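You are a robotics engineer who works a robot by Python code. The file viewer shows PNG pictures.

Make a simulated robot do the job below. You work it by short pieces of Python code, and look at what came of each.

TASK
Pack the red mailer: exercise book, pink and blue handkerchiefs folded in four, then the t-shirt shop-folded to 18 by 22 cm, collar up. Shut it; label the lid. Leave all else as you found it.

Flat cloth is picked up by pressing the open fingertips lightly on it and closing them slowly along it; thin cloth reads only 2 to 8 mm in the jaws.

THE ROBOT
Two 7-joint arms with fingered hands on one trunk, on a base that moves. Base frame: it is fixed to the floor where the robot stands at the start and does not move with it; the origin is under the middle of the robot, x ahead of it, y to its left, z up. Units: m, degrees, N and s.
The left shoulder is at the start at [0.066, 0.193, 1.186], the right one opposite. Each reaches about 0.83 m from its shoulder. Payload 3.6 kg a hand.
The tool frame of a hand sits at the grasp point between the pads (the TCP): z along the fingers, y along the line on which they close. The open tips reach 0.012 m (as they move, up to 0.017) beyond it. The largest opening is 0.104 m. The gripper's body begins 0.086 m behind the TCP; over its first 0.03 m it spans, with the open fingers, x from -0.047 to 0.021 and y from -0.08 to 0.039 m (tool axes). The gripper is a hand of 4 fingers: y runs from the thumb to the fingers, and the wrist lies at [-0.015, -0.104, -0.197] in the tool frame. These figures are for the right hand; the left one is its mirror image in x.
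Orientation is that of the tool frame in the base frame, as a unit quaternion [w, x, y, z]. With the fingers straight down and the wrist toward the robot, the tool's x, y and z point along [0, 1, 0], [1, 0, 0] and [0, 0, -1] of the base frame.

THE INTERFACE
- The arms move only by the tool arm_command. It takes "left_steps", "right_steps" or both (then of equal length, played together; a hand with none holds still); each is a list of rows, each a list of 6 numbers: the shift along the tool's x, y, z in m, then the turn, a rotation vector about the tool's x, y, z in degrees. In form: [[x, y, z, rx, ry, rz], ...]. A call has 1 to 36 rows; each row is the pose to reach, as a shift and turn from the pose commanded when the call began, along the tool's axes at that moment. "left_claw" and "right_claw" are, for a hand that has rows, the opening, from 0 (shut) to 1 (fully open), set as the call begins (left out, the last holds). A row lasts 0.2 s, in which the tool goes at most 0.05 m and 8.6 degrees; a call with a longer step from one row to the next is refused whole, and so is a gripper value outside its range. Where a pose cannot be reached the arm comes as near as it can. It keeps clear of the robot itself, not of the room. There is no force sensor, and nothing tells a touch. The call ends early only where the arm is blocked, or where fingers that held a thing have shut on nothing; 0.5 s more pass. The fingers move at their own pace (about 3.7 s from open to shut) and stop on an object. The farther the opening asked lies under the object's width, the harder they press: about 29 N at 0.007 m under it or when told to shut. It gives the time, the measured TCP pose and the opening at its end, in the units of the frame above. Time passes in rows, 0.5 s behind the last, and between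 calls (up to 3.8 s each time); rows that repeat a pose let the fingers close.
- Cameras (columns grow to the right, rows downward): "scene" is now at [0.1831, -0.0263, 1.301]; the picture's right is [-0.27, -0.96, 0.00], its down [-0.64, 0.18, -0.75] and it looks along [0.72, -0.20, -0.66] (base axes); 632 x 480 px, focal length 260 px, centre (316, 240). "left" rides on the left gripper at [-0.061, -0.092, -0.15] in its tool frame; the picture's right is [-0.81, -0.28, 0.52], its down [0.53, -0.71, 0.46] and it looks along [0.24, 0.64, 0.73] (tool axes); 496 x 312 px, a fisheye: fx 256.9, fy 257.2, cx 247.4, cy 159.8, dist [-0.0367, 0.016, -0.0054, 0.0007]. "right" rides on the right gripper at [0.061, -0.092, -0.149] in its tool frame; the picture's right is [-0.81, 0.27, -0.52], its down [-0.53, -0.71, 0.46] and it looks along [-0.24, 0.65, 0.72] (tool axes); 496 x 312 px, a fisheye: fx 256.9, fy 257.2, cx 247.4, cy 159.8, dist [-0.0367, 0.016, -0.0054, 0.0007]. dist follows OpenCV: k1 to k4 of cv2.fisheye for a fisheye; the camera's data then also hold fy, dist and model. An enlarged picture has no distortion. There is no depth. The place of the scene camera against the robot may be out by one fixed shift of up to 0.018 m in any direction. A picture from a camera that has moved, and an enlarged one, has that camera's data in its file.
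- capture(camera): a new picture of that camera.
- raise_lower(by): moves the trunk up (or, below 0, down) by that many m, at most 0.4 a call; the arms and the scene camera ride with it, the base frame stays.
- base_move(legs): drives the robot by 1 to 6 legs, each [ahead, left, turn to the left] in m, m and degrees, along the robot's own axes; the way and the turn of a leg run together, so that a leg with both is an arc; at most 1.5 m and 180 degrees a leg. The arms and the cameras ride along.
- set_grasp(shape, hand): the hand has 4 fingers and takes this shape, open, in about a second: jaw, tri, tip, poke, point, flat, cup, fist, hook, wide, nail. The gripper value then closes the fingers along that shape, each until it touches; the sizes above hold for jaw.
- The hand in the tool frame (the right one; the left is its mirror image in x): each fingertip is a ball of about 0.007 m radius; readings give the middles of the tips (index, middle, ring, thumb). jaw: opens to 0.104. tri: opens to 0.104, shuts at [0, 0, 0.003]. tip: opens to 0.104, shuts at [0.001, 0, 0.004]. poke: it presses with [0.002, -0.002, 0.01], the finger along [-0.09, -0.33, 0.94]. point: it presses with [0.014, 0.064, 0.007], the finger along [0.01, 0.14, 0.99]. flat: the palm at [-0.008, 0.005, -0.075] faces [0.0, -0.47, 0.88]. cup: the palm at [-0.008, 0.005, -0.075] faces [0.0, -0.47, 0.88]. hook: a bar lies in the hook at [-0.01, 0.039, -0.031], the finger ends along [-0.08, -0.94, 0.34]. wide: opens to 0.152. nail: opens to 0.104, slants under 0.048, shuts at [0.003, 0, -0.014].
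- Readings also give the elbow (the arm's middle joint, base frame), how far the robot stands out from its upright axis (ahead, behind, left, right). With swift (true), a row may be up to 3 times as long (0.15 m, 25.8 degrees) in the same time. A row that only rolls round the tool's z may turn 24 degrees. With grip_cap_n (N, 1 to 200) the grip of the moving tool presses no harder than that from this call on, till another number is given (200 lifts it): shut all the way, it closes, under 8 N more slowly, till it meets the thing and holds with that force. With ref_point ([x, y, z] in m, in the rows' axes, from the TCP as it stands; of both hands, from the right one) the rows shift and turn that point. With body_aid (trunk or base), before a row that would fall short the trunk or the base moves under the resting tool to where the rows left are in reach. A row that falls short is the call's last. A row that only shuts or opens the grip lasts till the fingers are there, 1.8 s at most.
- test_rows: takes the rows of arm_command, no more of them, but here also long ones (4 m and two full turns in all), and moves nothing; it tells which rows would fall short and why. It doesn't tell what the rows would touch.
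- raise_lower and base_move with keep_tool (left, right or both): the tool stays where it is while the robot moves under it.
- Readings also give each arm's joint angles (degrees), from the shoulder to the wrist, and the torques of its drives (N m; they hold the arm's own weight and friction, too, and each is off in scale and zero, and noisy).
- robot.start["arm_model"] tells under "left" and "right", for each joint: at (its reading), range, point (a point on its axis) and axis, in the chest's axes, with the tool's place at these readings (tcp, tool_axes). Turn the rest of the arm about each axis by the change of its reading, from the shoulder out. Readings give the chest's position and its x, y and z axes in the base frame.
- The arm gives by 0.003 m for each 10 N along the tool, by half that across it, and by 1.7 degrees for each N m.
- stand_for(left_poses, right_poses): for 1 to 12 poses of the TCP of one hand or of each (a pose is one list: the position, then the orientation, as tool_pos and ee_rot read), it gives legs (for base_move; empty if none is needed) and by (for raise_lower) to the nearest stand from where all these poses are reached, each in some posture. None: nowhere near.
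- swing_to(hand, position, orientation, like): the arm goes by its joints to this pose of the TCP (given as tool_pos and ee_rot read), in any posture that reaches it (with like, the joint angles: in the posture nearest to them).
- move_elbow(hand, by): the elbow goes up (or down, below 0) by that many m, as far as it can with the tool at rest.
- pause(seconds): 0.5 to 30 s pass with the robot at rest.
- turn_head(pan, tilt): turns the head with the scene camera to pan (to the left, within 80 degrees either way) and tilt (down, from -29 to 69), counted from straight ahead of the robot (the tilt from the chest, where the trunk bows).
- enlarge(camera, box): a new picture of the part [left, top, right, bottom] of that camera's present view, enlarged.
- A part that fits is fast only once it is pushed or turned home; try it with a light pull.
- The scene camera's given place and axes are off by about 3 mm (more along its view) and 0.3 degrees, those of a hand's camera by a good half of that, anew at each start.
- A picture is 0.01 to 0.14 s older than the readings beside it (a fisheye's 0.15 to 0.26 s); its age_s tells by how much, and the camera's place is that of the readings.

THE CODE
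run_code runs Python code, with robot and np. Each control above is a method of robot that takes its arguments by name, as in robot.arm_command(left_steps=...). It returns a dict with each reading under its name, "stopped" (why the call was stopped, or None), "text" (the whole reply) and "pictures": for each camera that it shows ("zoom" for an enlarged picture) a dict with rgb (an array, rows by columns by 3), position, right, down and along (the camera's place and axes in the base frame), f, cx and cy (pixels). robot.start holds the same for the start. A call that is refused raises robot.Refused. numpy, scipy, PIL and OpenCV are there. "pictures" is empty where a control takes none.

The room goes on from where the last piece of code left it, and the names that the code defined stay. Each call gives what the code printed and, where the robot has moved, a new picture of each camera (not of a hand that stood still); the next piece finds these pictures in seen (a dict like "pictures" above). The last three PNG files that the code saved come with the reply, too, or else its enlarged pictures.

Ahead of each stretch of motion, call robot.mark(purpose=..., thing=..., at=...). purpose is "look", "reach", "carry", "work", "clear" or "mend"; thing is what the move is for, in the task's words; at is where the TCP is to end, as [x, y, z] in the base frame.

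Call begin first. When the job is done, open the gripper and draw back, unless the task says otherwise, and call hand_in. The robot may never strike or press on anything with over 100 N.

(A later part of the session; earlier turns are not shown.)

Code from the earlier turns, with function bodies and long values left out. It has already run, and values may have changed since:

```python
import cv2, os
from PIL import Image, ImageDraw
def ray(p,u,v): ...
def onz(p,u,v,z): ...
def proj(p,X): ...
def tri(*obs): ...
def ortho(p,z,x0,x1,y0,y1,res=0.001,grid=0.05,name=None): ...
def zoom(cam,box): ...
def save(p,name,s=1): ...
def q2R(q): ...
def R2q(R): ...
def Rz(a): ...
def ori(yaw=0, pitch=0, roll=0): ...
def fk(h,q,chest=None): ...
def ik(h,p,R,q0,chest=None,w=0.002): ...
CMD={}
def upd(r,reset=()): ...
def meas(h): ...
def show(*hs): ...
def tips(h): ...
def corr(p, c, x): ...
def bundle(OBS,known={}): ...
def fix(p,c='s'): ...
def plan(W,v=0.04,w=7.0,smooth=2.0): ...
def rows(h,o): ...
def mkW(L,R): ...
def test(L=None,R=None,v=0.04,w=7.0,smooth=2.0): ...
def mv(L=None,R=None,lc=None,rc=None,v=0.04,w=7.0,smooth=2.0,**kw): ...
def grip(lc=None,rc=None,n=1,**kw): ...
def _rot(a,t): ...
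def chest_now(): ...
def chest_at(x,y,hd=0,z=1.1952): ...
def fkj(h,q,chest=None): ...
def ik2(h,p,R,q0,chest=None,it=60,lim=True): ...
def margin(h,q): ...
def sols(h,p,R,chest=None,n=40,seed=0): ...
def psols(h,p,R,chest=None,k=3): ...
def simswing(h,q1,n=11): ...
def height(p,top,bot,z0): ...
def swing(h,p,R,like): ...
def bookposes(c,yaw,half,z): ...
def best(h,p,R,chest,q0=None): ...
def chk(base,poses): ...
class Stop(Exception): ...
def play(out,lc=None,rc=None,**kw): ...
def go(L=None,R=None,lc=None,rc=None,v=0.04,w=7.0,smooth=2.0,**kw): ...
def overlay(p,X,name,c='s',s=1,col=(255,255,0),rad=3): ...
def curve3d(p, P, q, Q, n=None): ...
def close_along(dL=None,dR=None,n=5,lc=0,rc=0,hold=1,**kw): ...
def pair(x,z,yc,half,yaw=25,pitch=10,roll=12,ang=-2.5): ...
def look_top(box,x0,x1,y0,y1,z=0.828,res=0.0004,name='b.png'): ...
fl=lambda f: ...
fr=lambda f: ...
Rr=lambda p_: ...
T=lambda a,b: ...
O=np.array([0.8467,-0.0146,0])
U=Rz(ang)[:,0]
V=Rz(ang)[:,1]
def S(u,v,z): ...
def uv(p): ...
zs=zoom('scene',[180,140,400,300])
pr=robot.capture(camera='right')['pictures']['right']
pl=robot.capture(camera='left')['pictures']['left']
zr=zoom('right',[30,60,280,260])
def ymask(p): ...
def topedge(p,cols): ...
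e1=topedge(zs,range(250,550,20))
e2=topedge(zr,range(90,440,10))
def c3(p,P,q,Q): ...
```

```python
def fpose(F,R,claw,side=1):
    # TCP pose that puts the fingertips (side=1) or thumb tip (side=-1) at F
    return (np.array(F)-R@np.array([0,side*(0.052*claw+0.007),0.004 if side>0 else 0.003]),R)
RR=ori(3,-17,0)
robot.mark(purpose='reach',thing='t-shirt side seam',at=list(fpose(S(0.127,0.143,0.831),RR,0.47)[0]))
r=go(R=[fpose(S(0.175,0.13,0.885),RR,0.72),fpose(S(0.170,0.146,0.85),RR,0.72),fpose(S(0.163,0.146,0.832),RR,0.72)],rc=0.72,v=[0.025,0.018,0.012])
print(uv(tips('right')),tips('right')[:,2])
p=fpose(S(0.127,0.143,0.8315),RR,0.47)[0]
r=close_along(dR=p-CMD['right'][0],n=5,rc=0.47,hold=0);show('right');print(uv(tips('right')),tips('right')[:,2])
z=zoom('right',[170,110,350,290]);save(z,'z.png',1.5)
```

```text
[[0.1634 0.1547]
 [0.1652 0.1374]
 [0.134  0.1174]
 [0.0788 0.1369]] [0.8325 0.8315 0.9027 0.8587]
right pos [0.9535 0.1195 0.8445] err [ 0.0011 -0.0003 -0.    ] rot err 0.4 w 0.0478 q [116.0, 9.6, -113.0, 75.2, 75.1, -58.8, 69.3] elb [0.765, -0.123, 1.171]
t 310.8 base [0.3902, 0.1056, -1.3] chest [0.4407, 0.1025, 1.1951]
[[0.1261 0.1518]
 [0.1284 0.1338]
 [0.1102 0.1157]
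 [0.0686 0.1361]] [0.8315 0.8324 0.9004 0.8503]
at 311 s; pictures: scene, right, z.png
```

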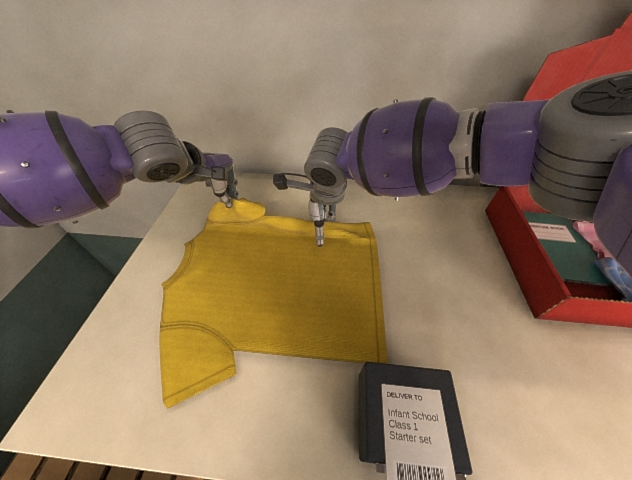

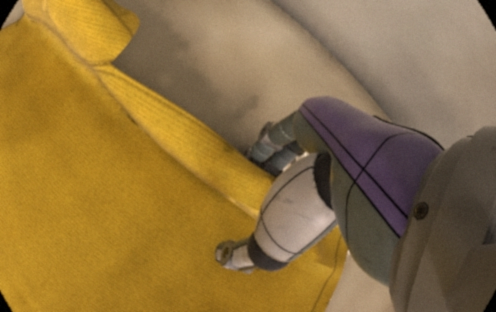

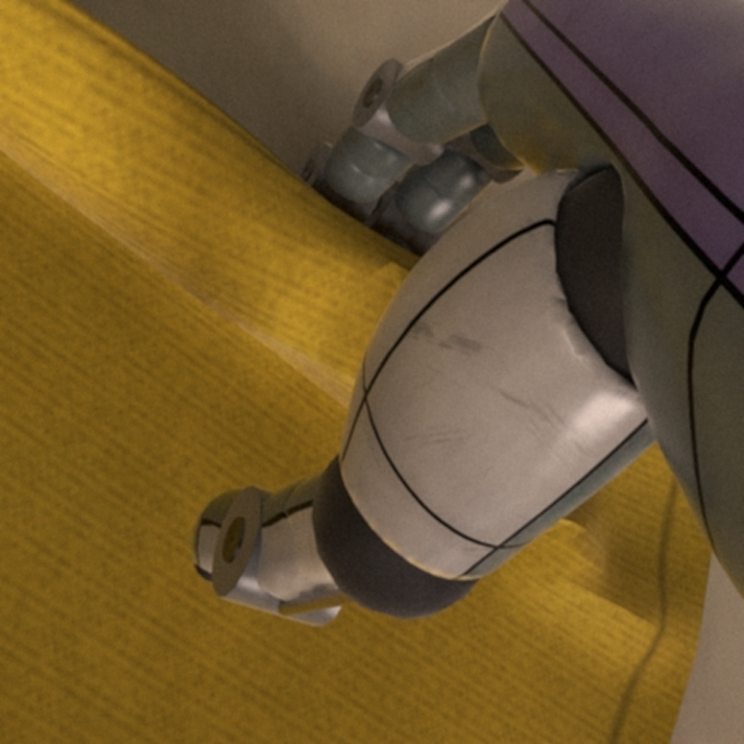

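```python
robot.mark(purpose='reach',thing='t-shirt side seam near hem',at=list(fpose(S(0.133,0.055,0.835),RR,0.47)[0]))
r=go(R=[fpose(S(0.130,0.10,0.833),RR,0.47),fpose(S(0.133,0.055,0.835),RR,0.47)],v=0.012);show('right');print(uv(tips('right')),tips('right')[:,2])
z=zoom('right',[170,110,370,310]);save(z,'z.png',1.5)
zs=zoom('scene',[180,140,400,300]);save(zs,'a.png',1.5)
```

```text
right pos [0.9542 0.0314 0.8474] err [ 0.0006 -0.0002 -0.0006] rot err 0.3 w 0.0482 q [117.8, 23.1, -114.5, 84.0, 74.0, -56.1, 64.9] elb [0.749, -0.196, 1.181]
t 313.5 base [0.3902, 0.1056, -1.3] chest [0.4406, 0.1025, 1.1954]
[[0.1316 0.0639]
 [0.1339 0.0458]
 [0.1156 0.0278]
 [0.0723 0.0478]] [0.8344 0.8353 0.9033 0.8548]
at 314 s; pictures: scene, right, z.png, a.png
```

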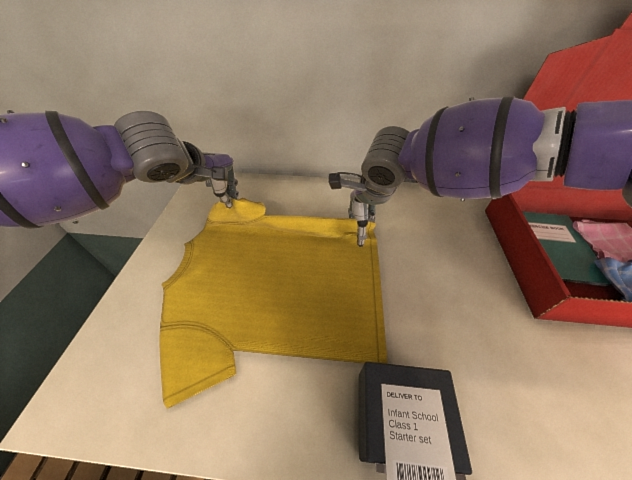

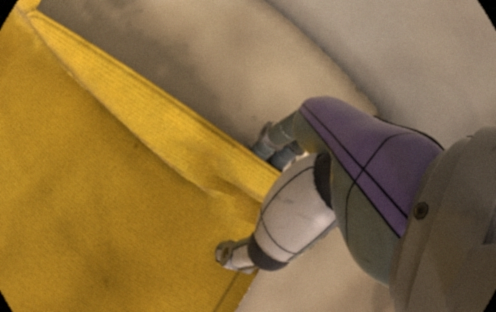

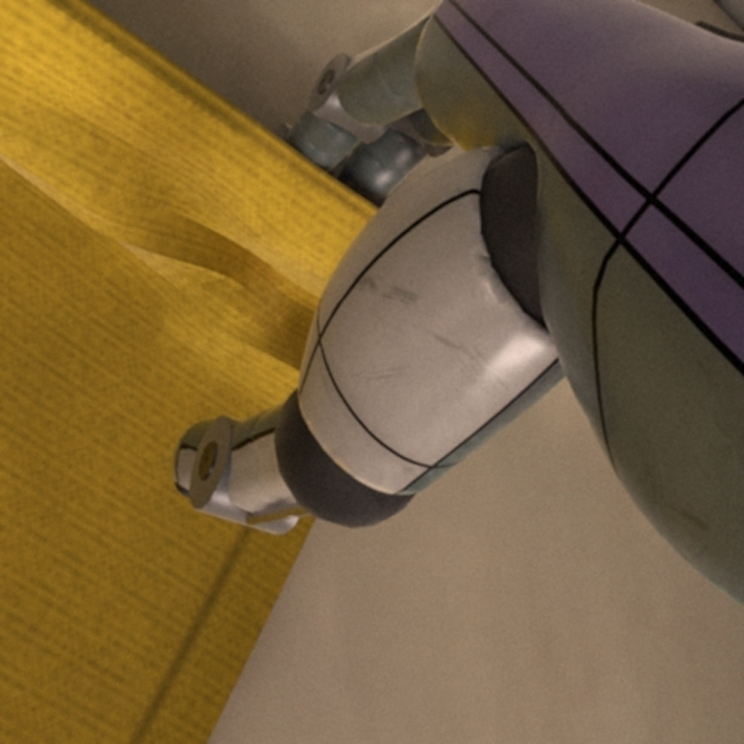

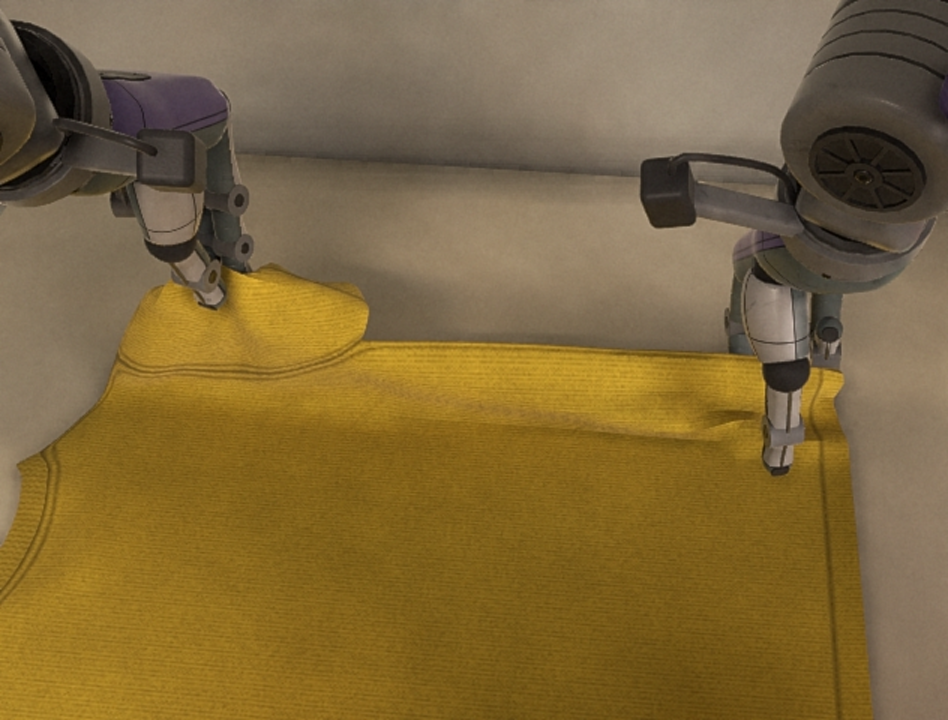

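```python
p=fpose(S(0.130,0.048,0.844),RR,0)[0]
robot.mark(purpose='work',thing='t-shirt side seam',at=list(p))
r=close_along(dR=p-CMD['right'][0],n=8,rc=0,hold=2);show('right');print(uv(tips('right')),tips('right')[:,2])
z=zoom('right',[170,110,370,310]);save(z,'z.png',1.5)
zs=zoom('scene',[180,140,400,300]);save(zs,'a.png',1.5)
```

```text
right pos [0.9742 0.0262 0.85  ] err [0.0006 0.0002 0.0001] rot err 0.2 w 0.0 q [116.9, 21.9, -113.2, 78.2, 76.6, -55.9, 59.5] elb [0.751, -0.189, 1.177]
t 316.1 base [0.3902, 0.1056, -1.3] chest [0.4406, 0.1025, 1.1954]
[[0.1233 0.0577]
 [0.1273 0.0412]
 [0.139  0.0239]
 [0.1146 0.0465]] [0.8453 0.8443 0.9086 0.8493]
at 317 s; pictures: scene, right, z.png, a.png
```

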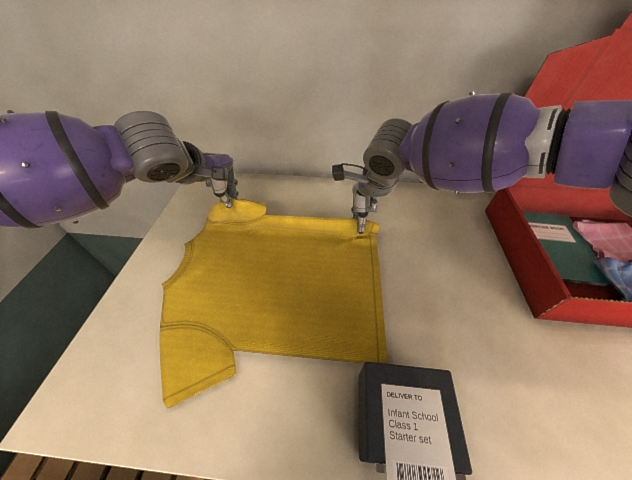

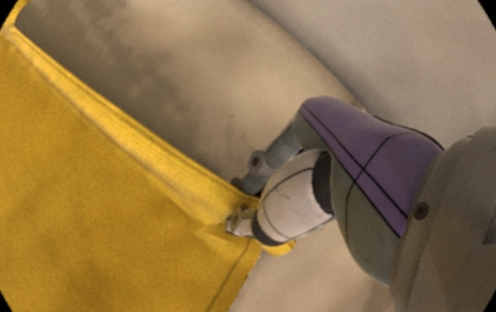

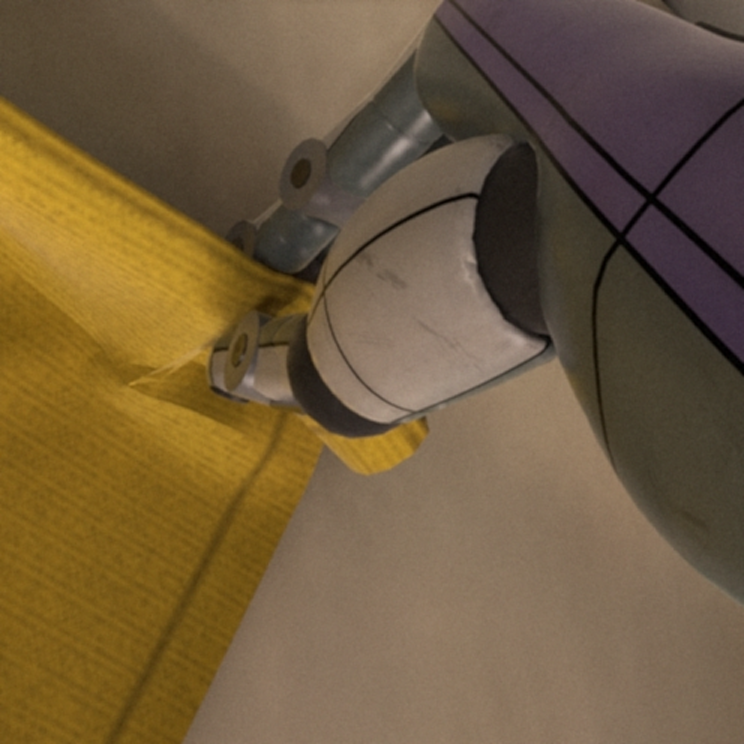

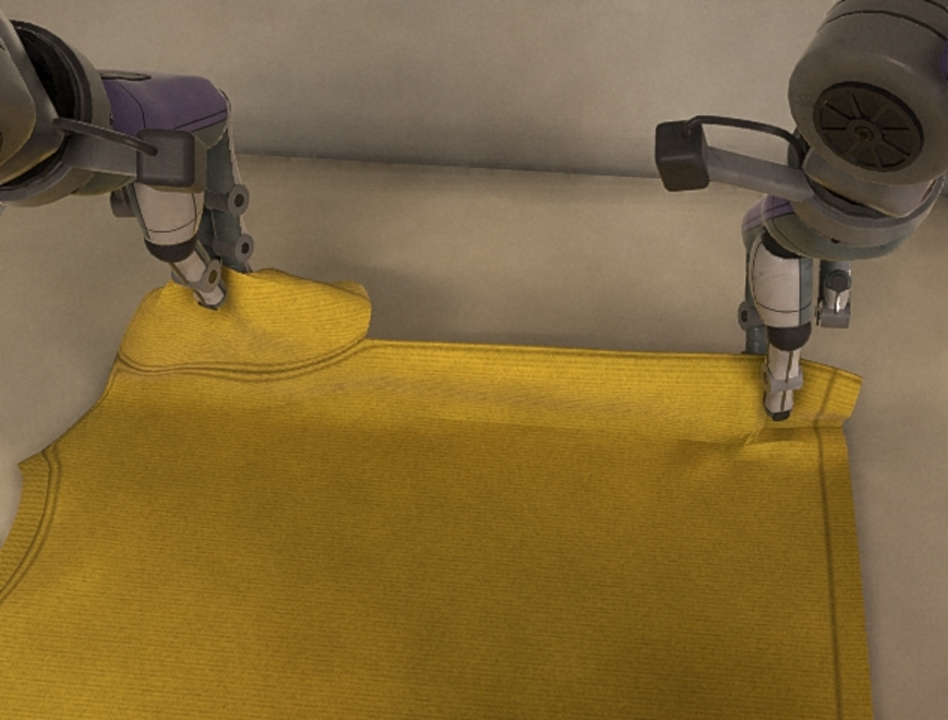

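```python
robot.mark(purpose='work',thing='t-shirt far side',at=list(S(0.0,0.335,0.858)))
Lw=[(S(0.088,0.335,0.925),ori(-4,10,0)),(S(0.04,0.336,0.908),ori(-2,20,0)),(S(0.0,0.336,0.858),ori(0,30,0))]
Rw=[(S(0.102,0.047,0.872),ori(1,0,0)),(S(0.076,0.047,0.872),ori(0,16,0)),(S(0.054,0.047,0.853),ori(-1,30,0))]
r=go(L=Lw,R=Rw,v=0.016,w=5);show()
zs=zoom('scene',[160,150,410,340]);save(zs,'a.png',1.5)
ortho(fix(zs),0.83,0.72,1.06,-0.06,0.48,res=0.0005,grid=0.02,name='b.png')
```

```text
left pos [0.8654 0.3209 0.8573] err [ 0.0005 -0.     -0.0007] rot err 0.3 w 0.0 q [74.1, 70.2, -92.4, 131.1, -24.0, -64.7, 102.5] elb [0.567, 0.576, 1.095]
right pos [0.9037 0.0296 0.8525] err [ 0.0005  0.0002 -0.0005] rot err 0.1 w 0.0 q [106.7, 29.4, -124.6, 119.2, -4.9, -87.2, 119.9] elb [0.727, -0.229, 1.121]
t 319.9 base [0.3902, 0.1056, -1.3] chest [0.4408, 0.1025, 1.1952]
at 320 s; pictures: scene, right, left, a.png, b.png
```

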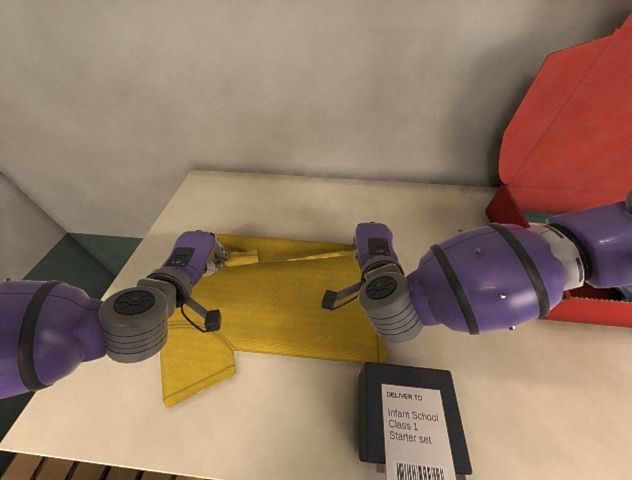

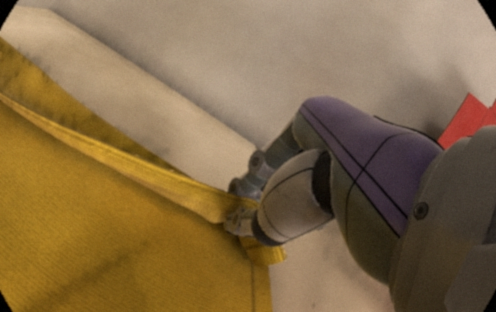

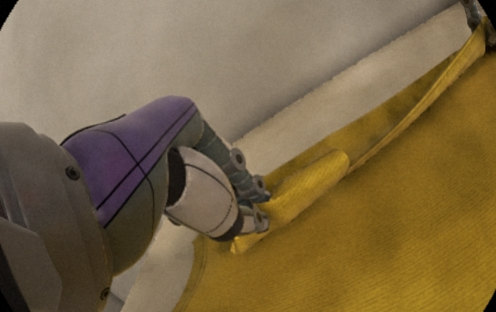

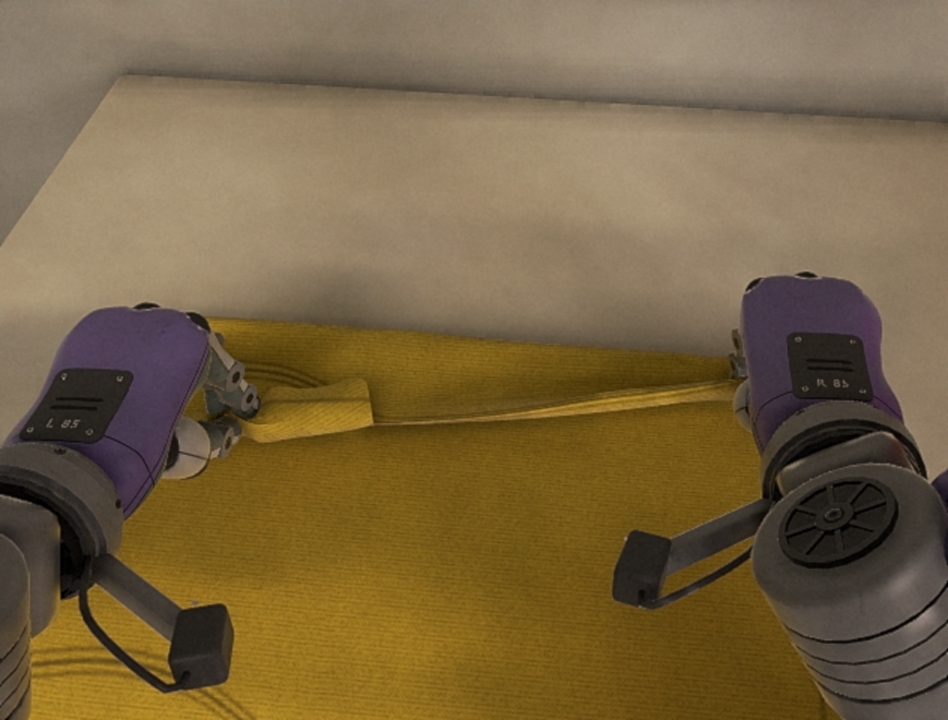

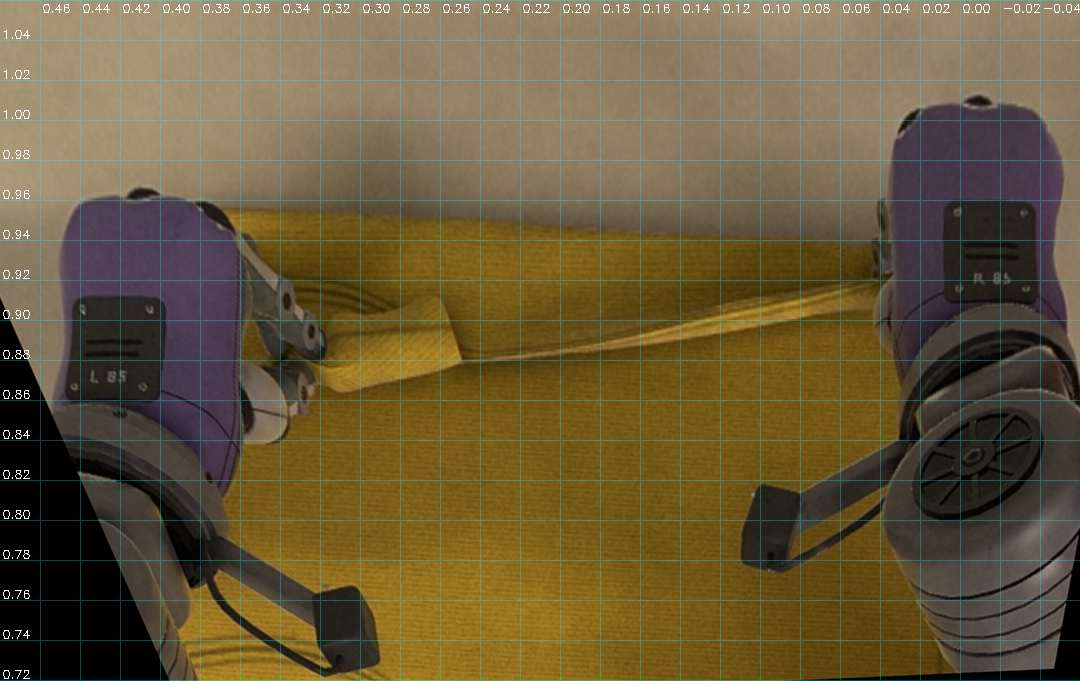

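```python
def orthoS(p,z,u0,u1,v0,v1,res=0.0005,name='b.png',grid=0.02):
    us=np.arange(u1,u0,-res);vs=np.arange(v1,v0,-res);UU,VV=np.meshgrid(us,vs,indexing='ij')
    P=O+UU.reshape(-1,1)*U+VV.reshape(-1,1)*V;P[:,2]=z
    q=proj(p,P).reshape(UU.shape+(2,)).astype(np.float32)
    im=cv2.remap(np.ascontiguousarray(p['rgb']),q[...,0],q[...,1],cv2.INTER_CUBIC);im=np.clip(im*1.25,0,255).astype(np.uint8);ov=im.copy()
    gu=np.arange(np.ceil(u0/grid)*grid,u1,grid);gv=np.arange(np.ceil(v0/grid)*grid,v1,grid)
    for a in gu: k=int(round((u1-a)/res));cv2.line(ov,(0,k),(im.shape[1],k),(0,255,255),1)
    for a in gv: k=int(round((v1-a)/res));cv2.line(ov,(k,0),(k,im.shape[0]),(0,255,255),1)
    im=cv2.addWeighted(im,0.78,ov,0.22,0)
    for a in gu: cv2.putText(im,'%.2f'%a,(2,int(round((u1-a)/res))-2),0,0.4,(255,255,255),1)
    for a in gv: cv2.putText(im,'%.2f'%a,(int(round((v1-a)/res))+2,12),0,0.36,(255,255,255),1)
    Image.fromarray(im).save(name);return im
robot.mark(purpose='work',thing='t-shirt far side',at=list(S(-0.003,0.336,0.8445)))
go(L=[(S(-0.003,0.336,0.8445),ori(0,33,0))],R=[(S(0.052,0.047,0.8435),ori(-1,33,0))],v=0.008)
robot.mark(purpose='clear',thing='t-shirt far side',at=list(S(-0.09,0.335,0.92)))
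close_along(dL=-U*0.006+[0,0,0.005],dR=-U*0.006+[0,0,0.005],n=4,lc=0.25,rc=0.25,hold=0)
Lw=[(S(-0.04,0.336,0.848),ori(-3,18,0)),(S(-0.075,0.336,0.848),ori(-8,8,0)),(S(-0.085,0.36,0.89),ori(-16,3,-5)),(S(-0.06,0.43,0.96),ori(-25,0,-10))]
Rw=[(S(0.02,0.047,0.847),ori(0,20,0)),(S(-0.005,0.047,0.846),ori(2,10,0)),(S(-0.02,0.03,0.89),ori(8,5,4)),(S(-0.03,-0.07,0.97),ori(18,0,10))]
r=go(L=Lw,R=Rw,v=[0.012,0.012,0.025,0.04],w=6);show()
zs=zoom('scene',[140,170,420,420]);save(zs,'a.png',1.5);orthoS(fix(zs),0.828,-0.28,0.14,-0.04,0.48)
```

```text
left pos [0.8113 0.418  0.9601] err [ 0.0013 -0.      0.0001] rot err 0.3 w 0.0263 q [93.0, 96.0, -75.1, 120.6, 98.1, -44.1, -0.1] elb [0.469, 0.608, 1.196]
right pos [ 0.8131 -0.0826  0.9703] err [0.0001 0.0003 0.0003] rot err 0.2 w 0.0263 q [139.1, 74.2, -120.6, 134.7, 65.7, -46.5, 53.8] elb [0.553, -0.386, 1.215]
t 326.0 base [0.3902, 0.1056, -1.3] chest [0.4405, 0.1026, 1.1957]
at 326 s; pictures: scene, right, left, a.png, b.png
```

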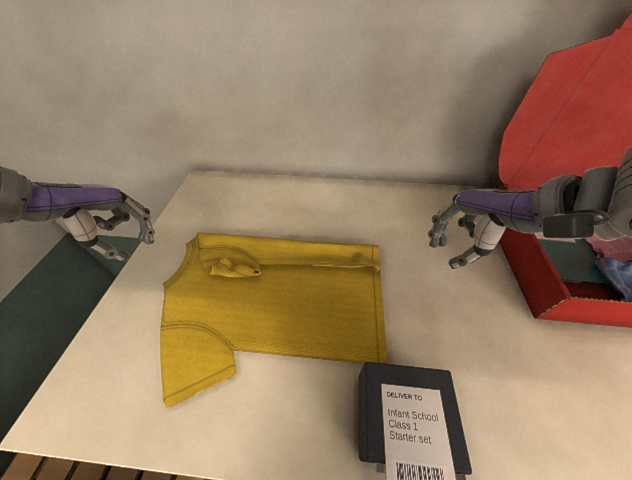

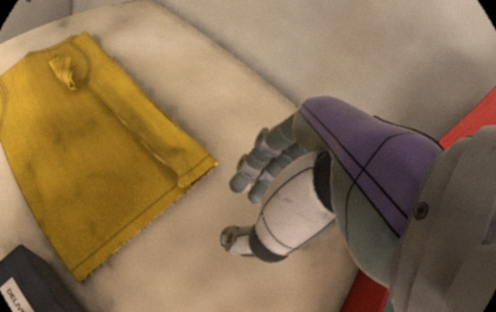

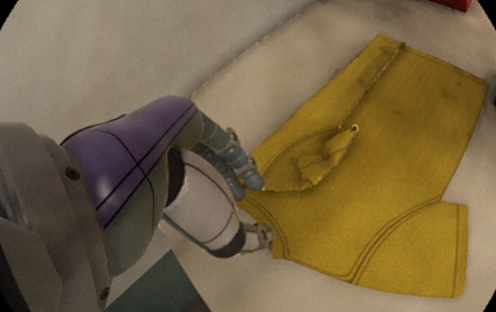

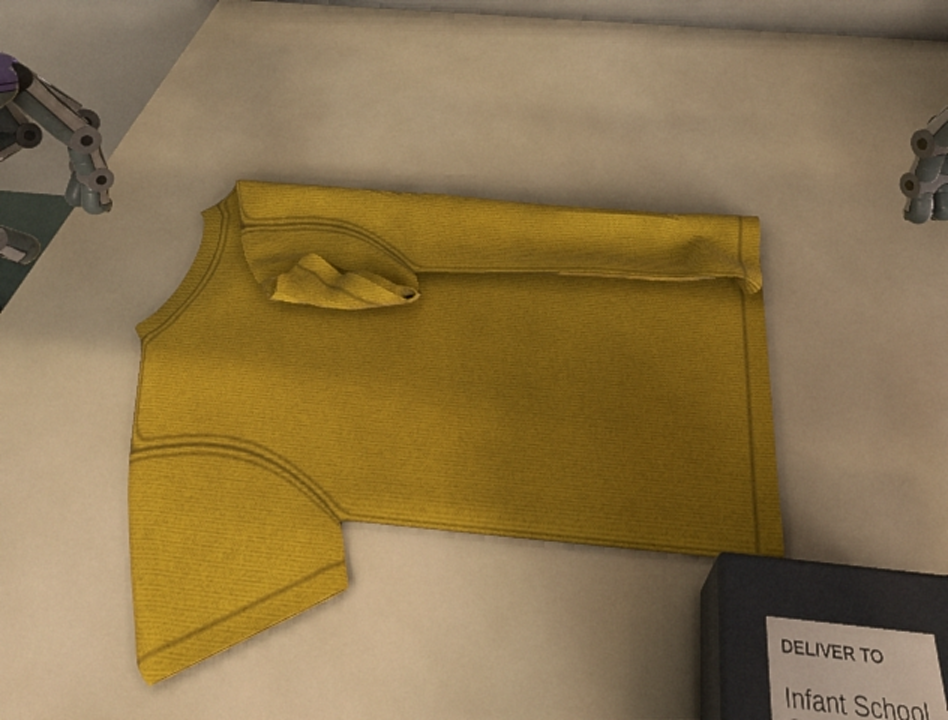

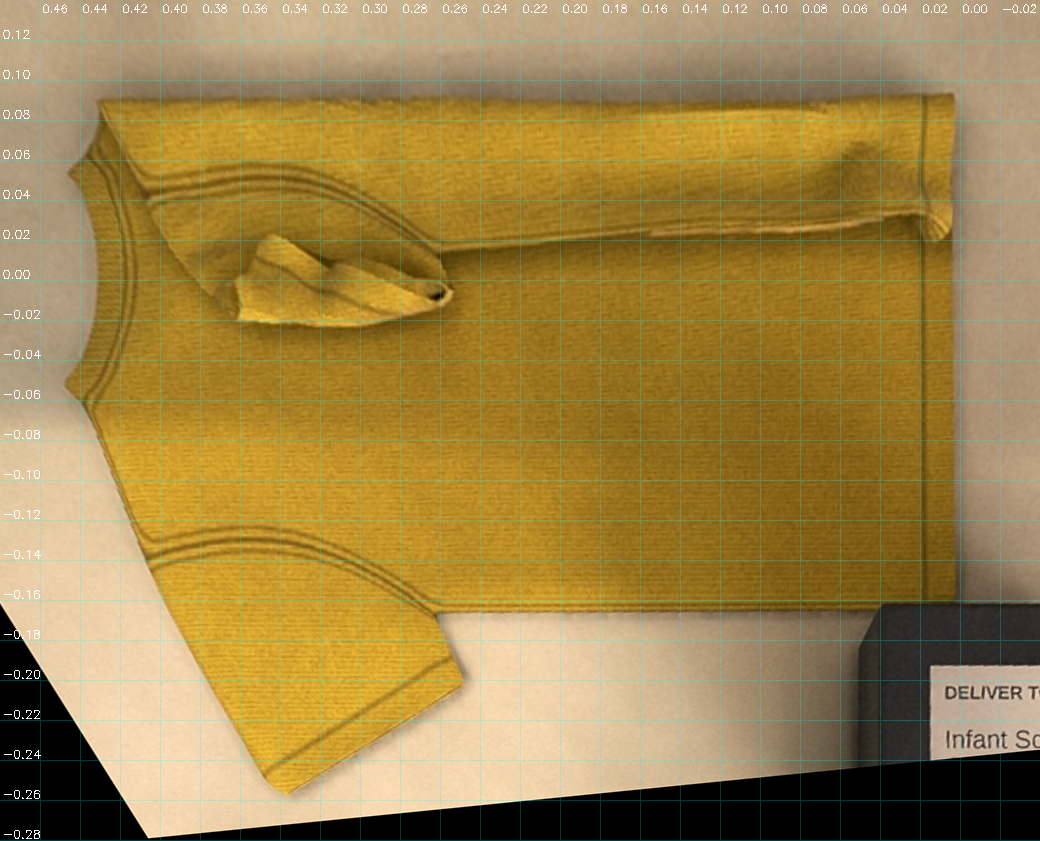

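```python
RL=ori(-8,1.8,0)
pL=fpose(S(-0.244,0.337,0.8295),RL,0.52,-1)[0];pL[2]=0.8325;print(pL,uv(pL))
robot.mark(purpose='reach',thing='t-shirt near sleeve',at=list(pL))
r=robot.base_move(legs=[[-0.14,0,0]]);upd(r,('left','right'))
if not r['stopped']:
    pR=S(-0.11,0.075,0.935);RR=ori(0,8,0)
    r=go(L=[(pL+[0,0.012,0.05],RL),(pL+[0,0,0.015],RL),(pL,RL)],R=[(pR+[-0.012,-0.035,0.015],ori(4,6,2)),(pR+[0,-0.008,0.003],RR),(pR,RR)],lc=0.52,rc=0.72,v=[0.035,0.02,0.008])
    show();print(uv(tips('left')),tips('left')[:,2])
```

```text
[0.6549 0.3304 0.8325] [-0.2102  0.3341]
left pos [0.6585 0.3302 0.8335] err [ 0.0036 -0.0002  0.001 ] rot err 0.1 w 0.0526 q [77.1, 75.9, -84.8, 133.4, 21.1, -55.5, 72.6] elb [0.407, 0.591, 1.125]
right pos [0.7443 0.0663 0.9327] err [ 0.0034  0.0001 -0.0023] rot err 0.3 w 0.0747 q [123.4, 28.3, -112.4, 121.0, 39.1, -76.8, 104.4] elb [0.589, -0.219, 1.212]
t 329.4 base [0.2448, 0.1077, -1.7] chest [0.2927, 0.1059, 1.1974]
[[-0.1727  0.3219]
 [-0.1721  0.3388]
 [-0.2133  0.3606]
 [-0.24    0.337 ]] [0.8302 0.8299 0.8886 0.8289]
at 329 s; pictures: scene, right, left
```

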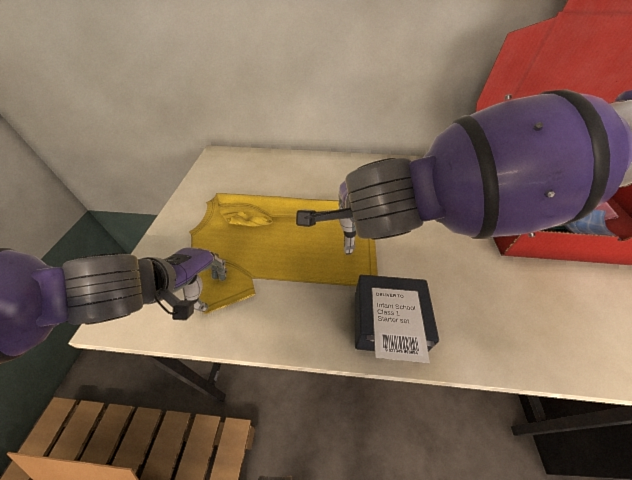

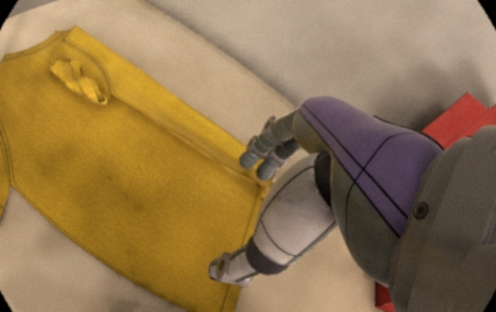

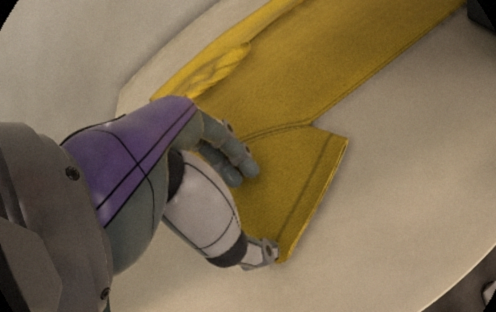

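```python
off=np.array([0.003,0,-0.0018])
for h in CMD: CMD[h]=(CMD[h][0]+off,CMD[h][1])
robot.mark(purpose='work',thing='t-shirt near sleeve',at=list(S(-0.115,0.335,0.915)))
r=close_along(dL=Rz(-8)[:,0]*0.025+[0,0,0.001],n=10,hold=1);show('left');print(uv(tips('left')),tips('left')[:,2])
z=zoom('left',[190,130,350,290]);save(z,'z.png')
```

```text
left pos [0.6824 0.3265 0.8334] err [-0.0002 -0.0004  0.0017] rot err 0.2 w 0.0042 q [78.7, 72.7, -83.6, 129.2, 24.6, -55.5, 69.7] elb [0.422, 0.585, 1.117]
t 332.3 base [0.2448, 0.1077, -1.7] chest [0.2929, 0.106, 1.1973]
[[-0.1864  0.324 ]
 [-0.1865  0.342 ]
 [-0.1891  0.3572]
 [-0.201   0.3328]] [0.8311 0.8329 0.8918 0.8302]
at 332 s; pictures: scene, left, z.png
```

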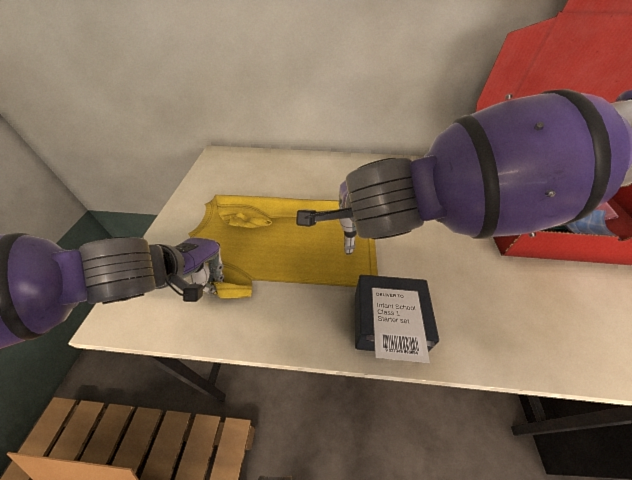

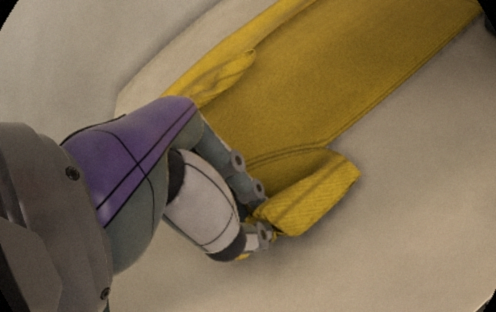

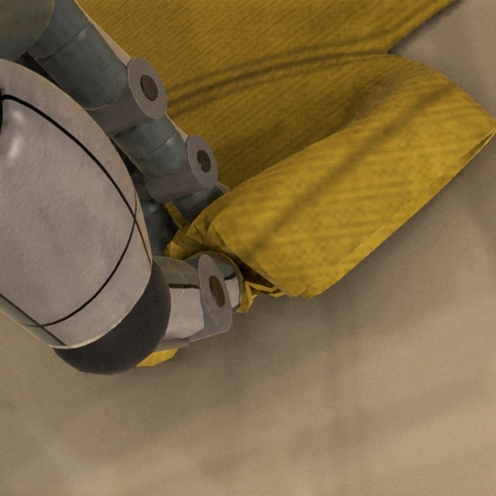

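```python
r=go(L=[(S(-0.178,0.333,0.865),ori(-8,0,0)),(S(-0.146,0.333,0.898),ori(-7,-3,0)),(S(-0.112,0.333,0.915),ori(-6,-6,0))],v=0.018);show('left')
zs=zoom('scene',[170,170,400,320]);save(zs,'a.png',1.5)
zr=zoom('right',[0,120,250,312]);save(zr,'zr.png',2)
zl=zoom('left',[240,20,496,260]);save(zl,'zl.png',2)
```

```text
left pos [0.7535 0.324  0.9154] err [0.0006 0.     0.0004] rot err 0.3 w 0.001 q [96.6, 64.0, -78.3, 116.7, 55.2, -68.3, 52.7] elb [0.479, 0.561, 1.137]
t 334.6 base [0.2448, 0.1077, -1.7] chest [0.2934, 0.1062, 1.1959]
at 335 s; pictures: scene, left, a.png, zr.png, zl.png
```

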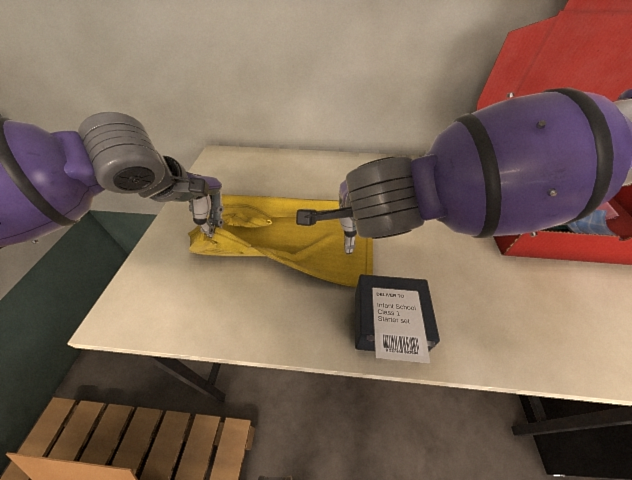

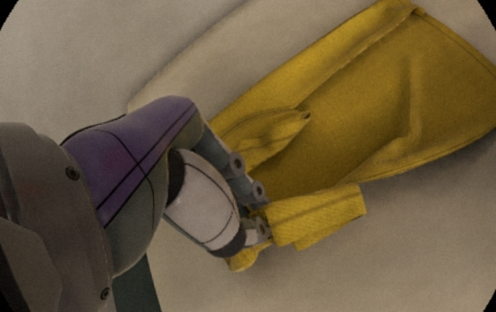

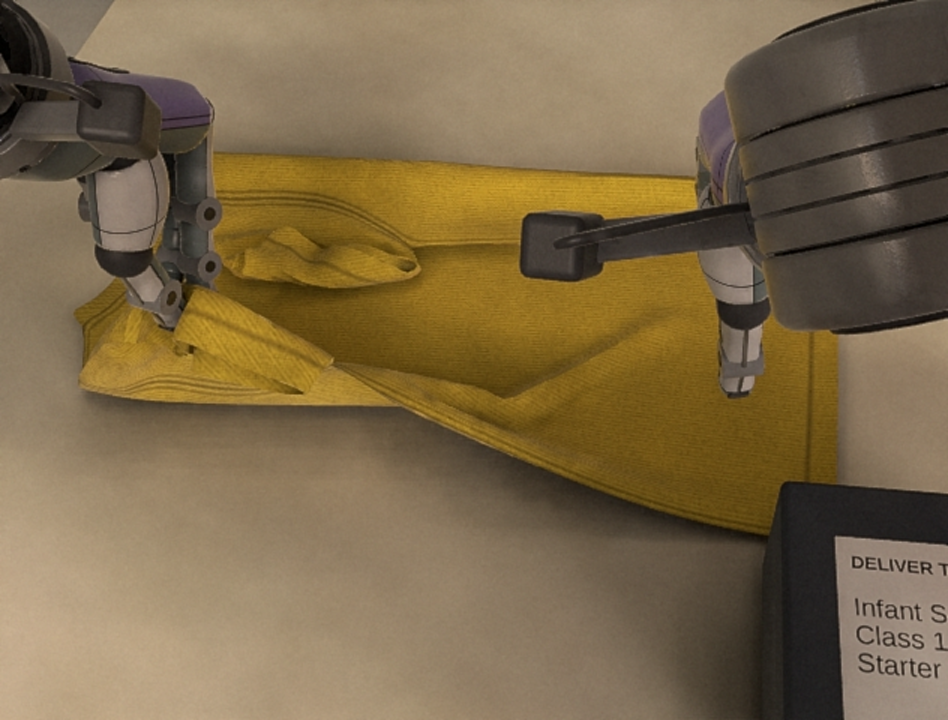

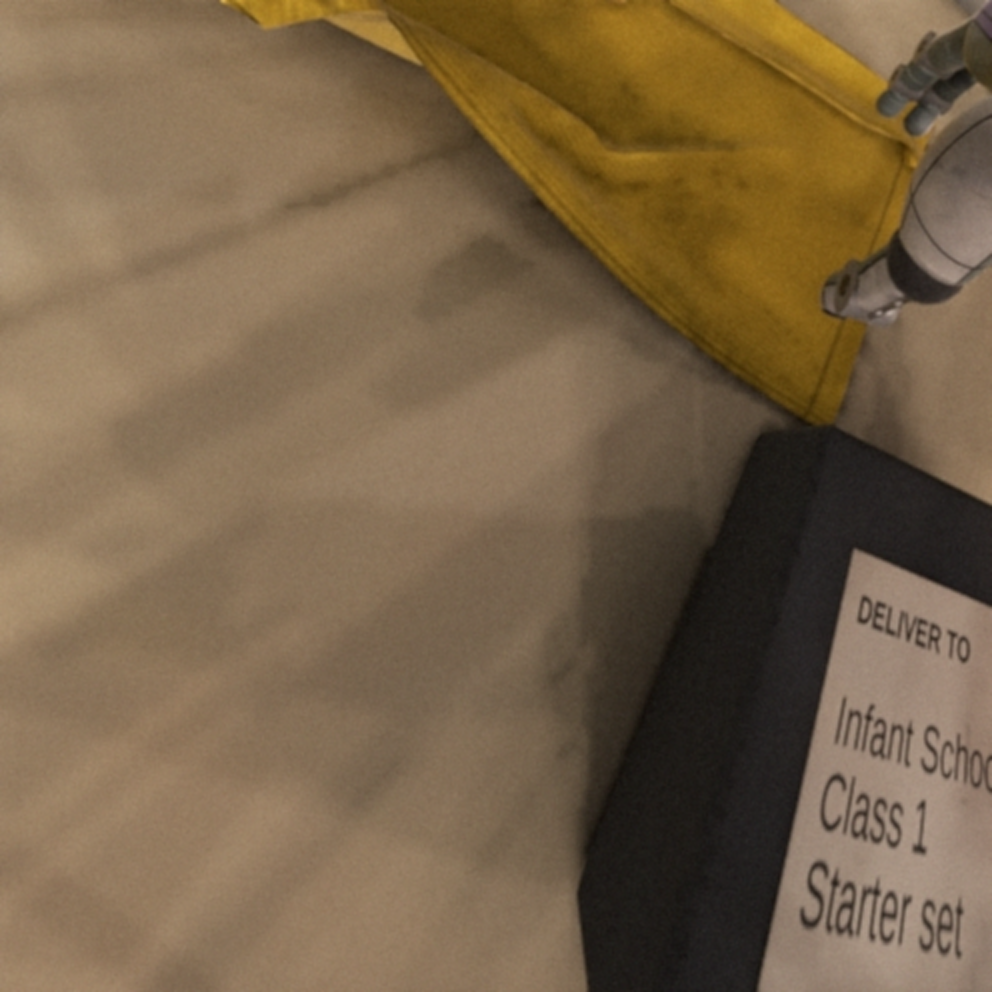

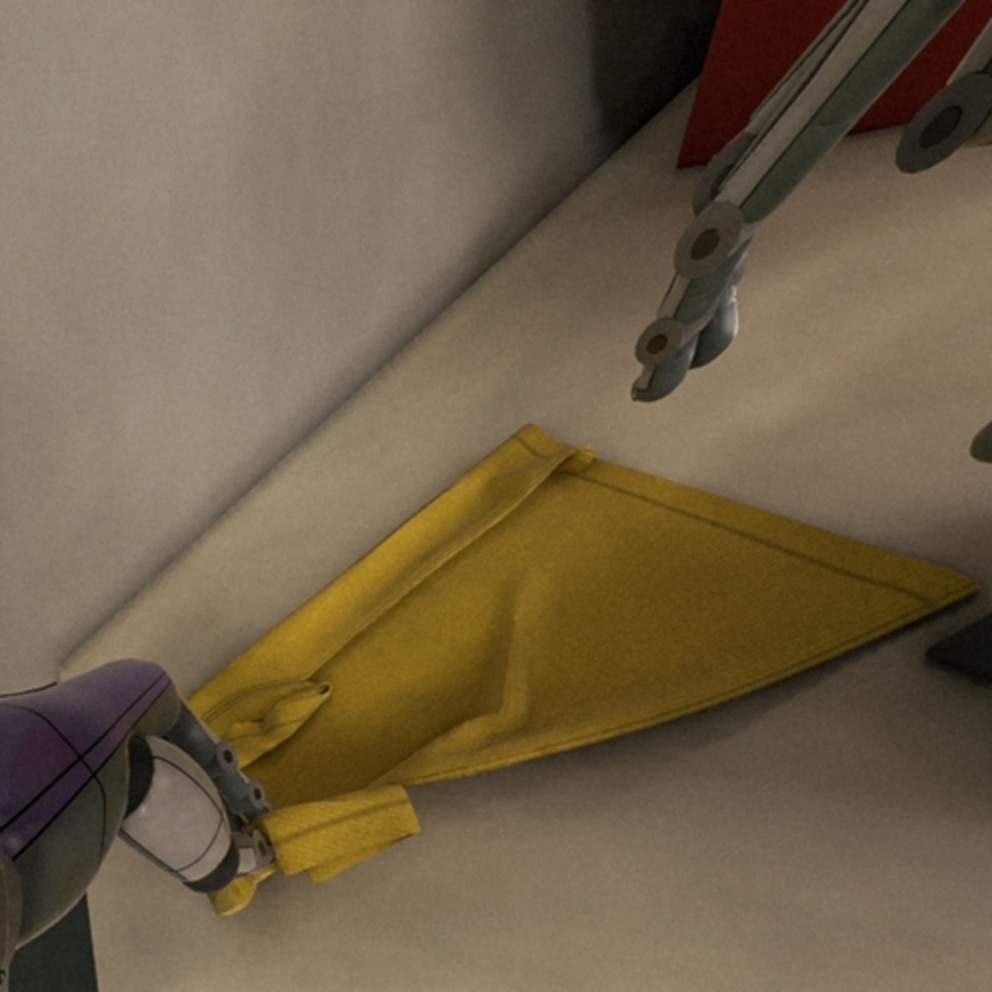

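```python
def botedge(p,cols):
    m=ymask(p);return [(c,m.shape[0]-0.5-int(np.argmax(m[::-1,c]))) for c in cols if m[:,c].any()]
e1=botedge(zs,range(280,512,20));e2=botedge(zr,range(215,405,8));e3=botedge(zl,range(215,488,8))
print(e1);print(e2)
E=c3(fix(zs),e1,fix(zr,'r'),e2);print();E=c3(fix(zs),e1,fix(zl,'l'),e3)
X=tri((fix(zs),783/1.5,483/1.5),(fix(zr,'r'),832/2,427/2));print('disp top BL',X,uv(X[0]))
X=onz(fix(zl,'l'),928/2,657/2,0.8215);print('disp base BL',X,uv(X))
X=onz(fix(zl,'l'),980/2,588/2,0.826);print('hem corner',X,uv(X))
orthoS(fix(zs),0.828,-0.22,0.14,-0.04,0.48)
```

```text
[(280, 274.5), (300, 283.5), (320, 293.5), (340, 301.5), (360, 311.5), (380, 318.5), (400, 327.5), (420, 333.5), (440, 340.5), (460, 345.5), (480, 350.5), (500, 354.5)]
[(215, 37.5), (223, 46.5), (231, 56.5), (239, 66.5), (247, 74.5), (255, 82.5), (263, 91.5), (271, 102.5), (279, 109.5), (287, 117.5), (295, 125.5), (303, 133.5), (311, 141.5), (319, 148.5), (327, 155.5), (335, 162.5), (343, 168.5), (351, 175.5), (359, 181.5), (367, 186.5), (375, 192.5), (383, 198.5), (391, 202.5), (399, 207.5)]
(280, 274.5) [0.7135 0.2126 0.8744] uv [-0.1453  0.2197] 0.0001
(300, 283.5) [0.7099 0.198  0.8689] uv [-0.1481  0.2049] 0.0002
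(320, 293.5) [0.7054 0.1837 0.8638] uv [-0.1518  0.1904] 0.0001
(340, 301.5) [0.7007 0.1689 0.8614] uv [-0.1557  0.1754] 0.0002
(360, 311.5) [0.6978 0.1542 0.8536] uv [-0.1578  0.1605] 0.0003
(380, 318.5) [0.6937 0.1399 0.8516] uv [-0.1612  0.146 ] 0.0002
(400, 327.5) [0.6911 0.125  0.8446] uv [-0.1629  0.131 ] 0.0
(420, 333.5) [0.6879 0.1106 0.8424] uv [-0.1653  0.1165] 0.0003
(440, 340.5) [0.6851 0.0954 0.8385] uv [-0.1673  0.1011] 0.0003
(460, 345.5) [0.682  0.0809 0.8377] uv [-0.1697  0.0865] 0.0002
(480, 350.5) [0.6804 0.0662 0.8343] uv [-0.1704  0.0717] 0.0002
(500, 354.5) [0.6772 0.0519 0.8352] uv [-0.1728  0.0572] 0.0002

(280, 274.5) [0.7197 0.2146 0.8658] uv [-0.1392  0.222 ] 0.0
(300, 283.5) [0.718  0.2006 0.8574] uv [-0.1402  0.2079] 0.0002
(320, 293.5) [0.7146 0.1859 0.8503] uv [-0.1427  0.193 ] 0.0001
(340, 301.5) [0.7091 0.1705 0.8486] uv [-0.1474  0.1774] 0.0001
(360, 311.5) [0.7048 0.1555 0.8429] uv [-0.1509  0.1621] 0.0
(380, 318.5) [0.7024 0.1406 0.8377] uv [-0.1524  0.1472] 0.0002
(400, 327.5) [0.6978 0.1253 0.834 ] uv [-0.1563  0.1317] 0.0001
(420, 333.5) [0.6932 0.1104 0.8336] uv [-0.16    0.1166] 0.0002
(440, 340.5) [0.6898 0.0954 0.8306] uv [-0.1626  0.1013] 0.0
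(460, 345.5) [0.6874 0.0804 0.8287] uv [-0.1642  0.0862] 0.0001
(480, 350.5) [0.6849 0.0656 0.8264] uv [-0.1659  0.0713] 0.0001
(500, 354.5) [0.6839 0.0505 0.8236] uv [-0.1661  0.0562] 0.0
disp top BL (array([0.6647, 0.0451, 0.8984]), [0.0002, 0.0002]) [-0.1849  0.0497]
disp base BL [0.666  0.0425 0.8215] [-0.1835  0.0473]
hem corner [0.6776 0.011  0.826 ] [-0.1703  0.0164]
at 335 s; pictures: b.png
```

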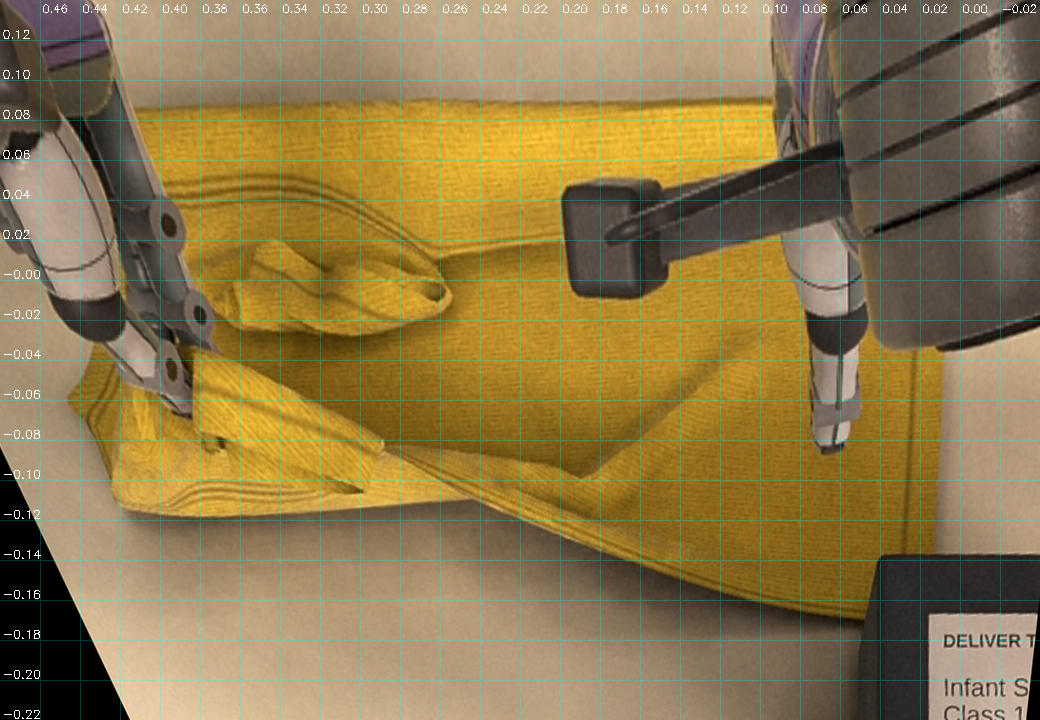

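```python
RR=ori(-3,19,0)
robot.mark(purpose='reach',thing='t-shirt side seam',at=list(fpose(S(-0.137,0.088,0.835),RR,0.47,-1)[0]))
r=go(R=[fpose(S(-0.182,0.15,0.89),ori(-2,16,0),0.72,-1),fpose(S(-0.18,0.169,0.852),RR,0.72,-1),fpose(S(-0.171,0.17,0.833),RR,0.72,-1)],v=[0.025,0.018,0.012])
print(uv(tips('right')),tips('right')[:,2])
p=fpose(S(-0.131,0.167,0.8315),RR,0.47,-1)[0]
r=close_along(dR=p-CMD['right'][0],n=5,rc=0.47,hold=0);show('right');print(uv(tips('right')),tips('right')[:,2])
z=zoom('right',[150,150,330,312]);save(z,'z.png',1.5)
zl=zoom('left',[300,80,496,260]);save(zl,'zl.png',1.5)
```

```text
[[-0.0861  0.179 ]
 [-0.0859  0.1623]
 [-0.1546  0.1448]
 [-0.1712  0.1695]] [0.8607 0.8596 0.8999 0.8322]
right pos [0.7531 0.1576 0.8439] err [-0.0005 -0.0001 -0.0007] rot err 0.4 w 0.048 q [107.4, 7.2, -116.6, 103.9, 19.8, -87.3, 117.6] elb [0.612, -0.109, 1.123]
t 338.7 base [0.2448, 0.1077, -1.7] chest [0.2938, 0.1061, 1.1947]
[[-0.0721  0.1758]
 [-0.0728  0.1583]
 [-0.1274  0.1419]
 [-0.1326  0.1668]] [0.8502 0.8495 0.894  0.8309]
at 339 s; pictures: scene, right, z.png, zl.png
```

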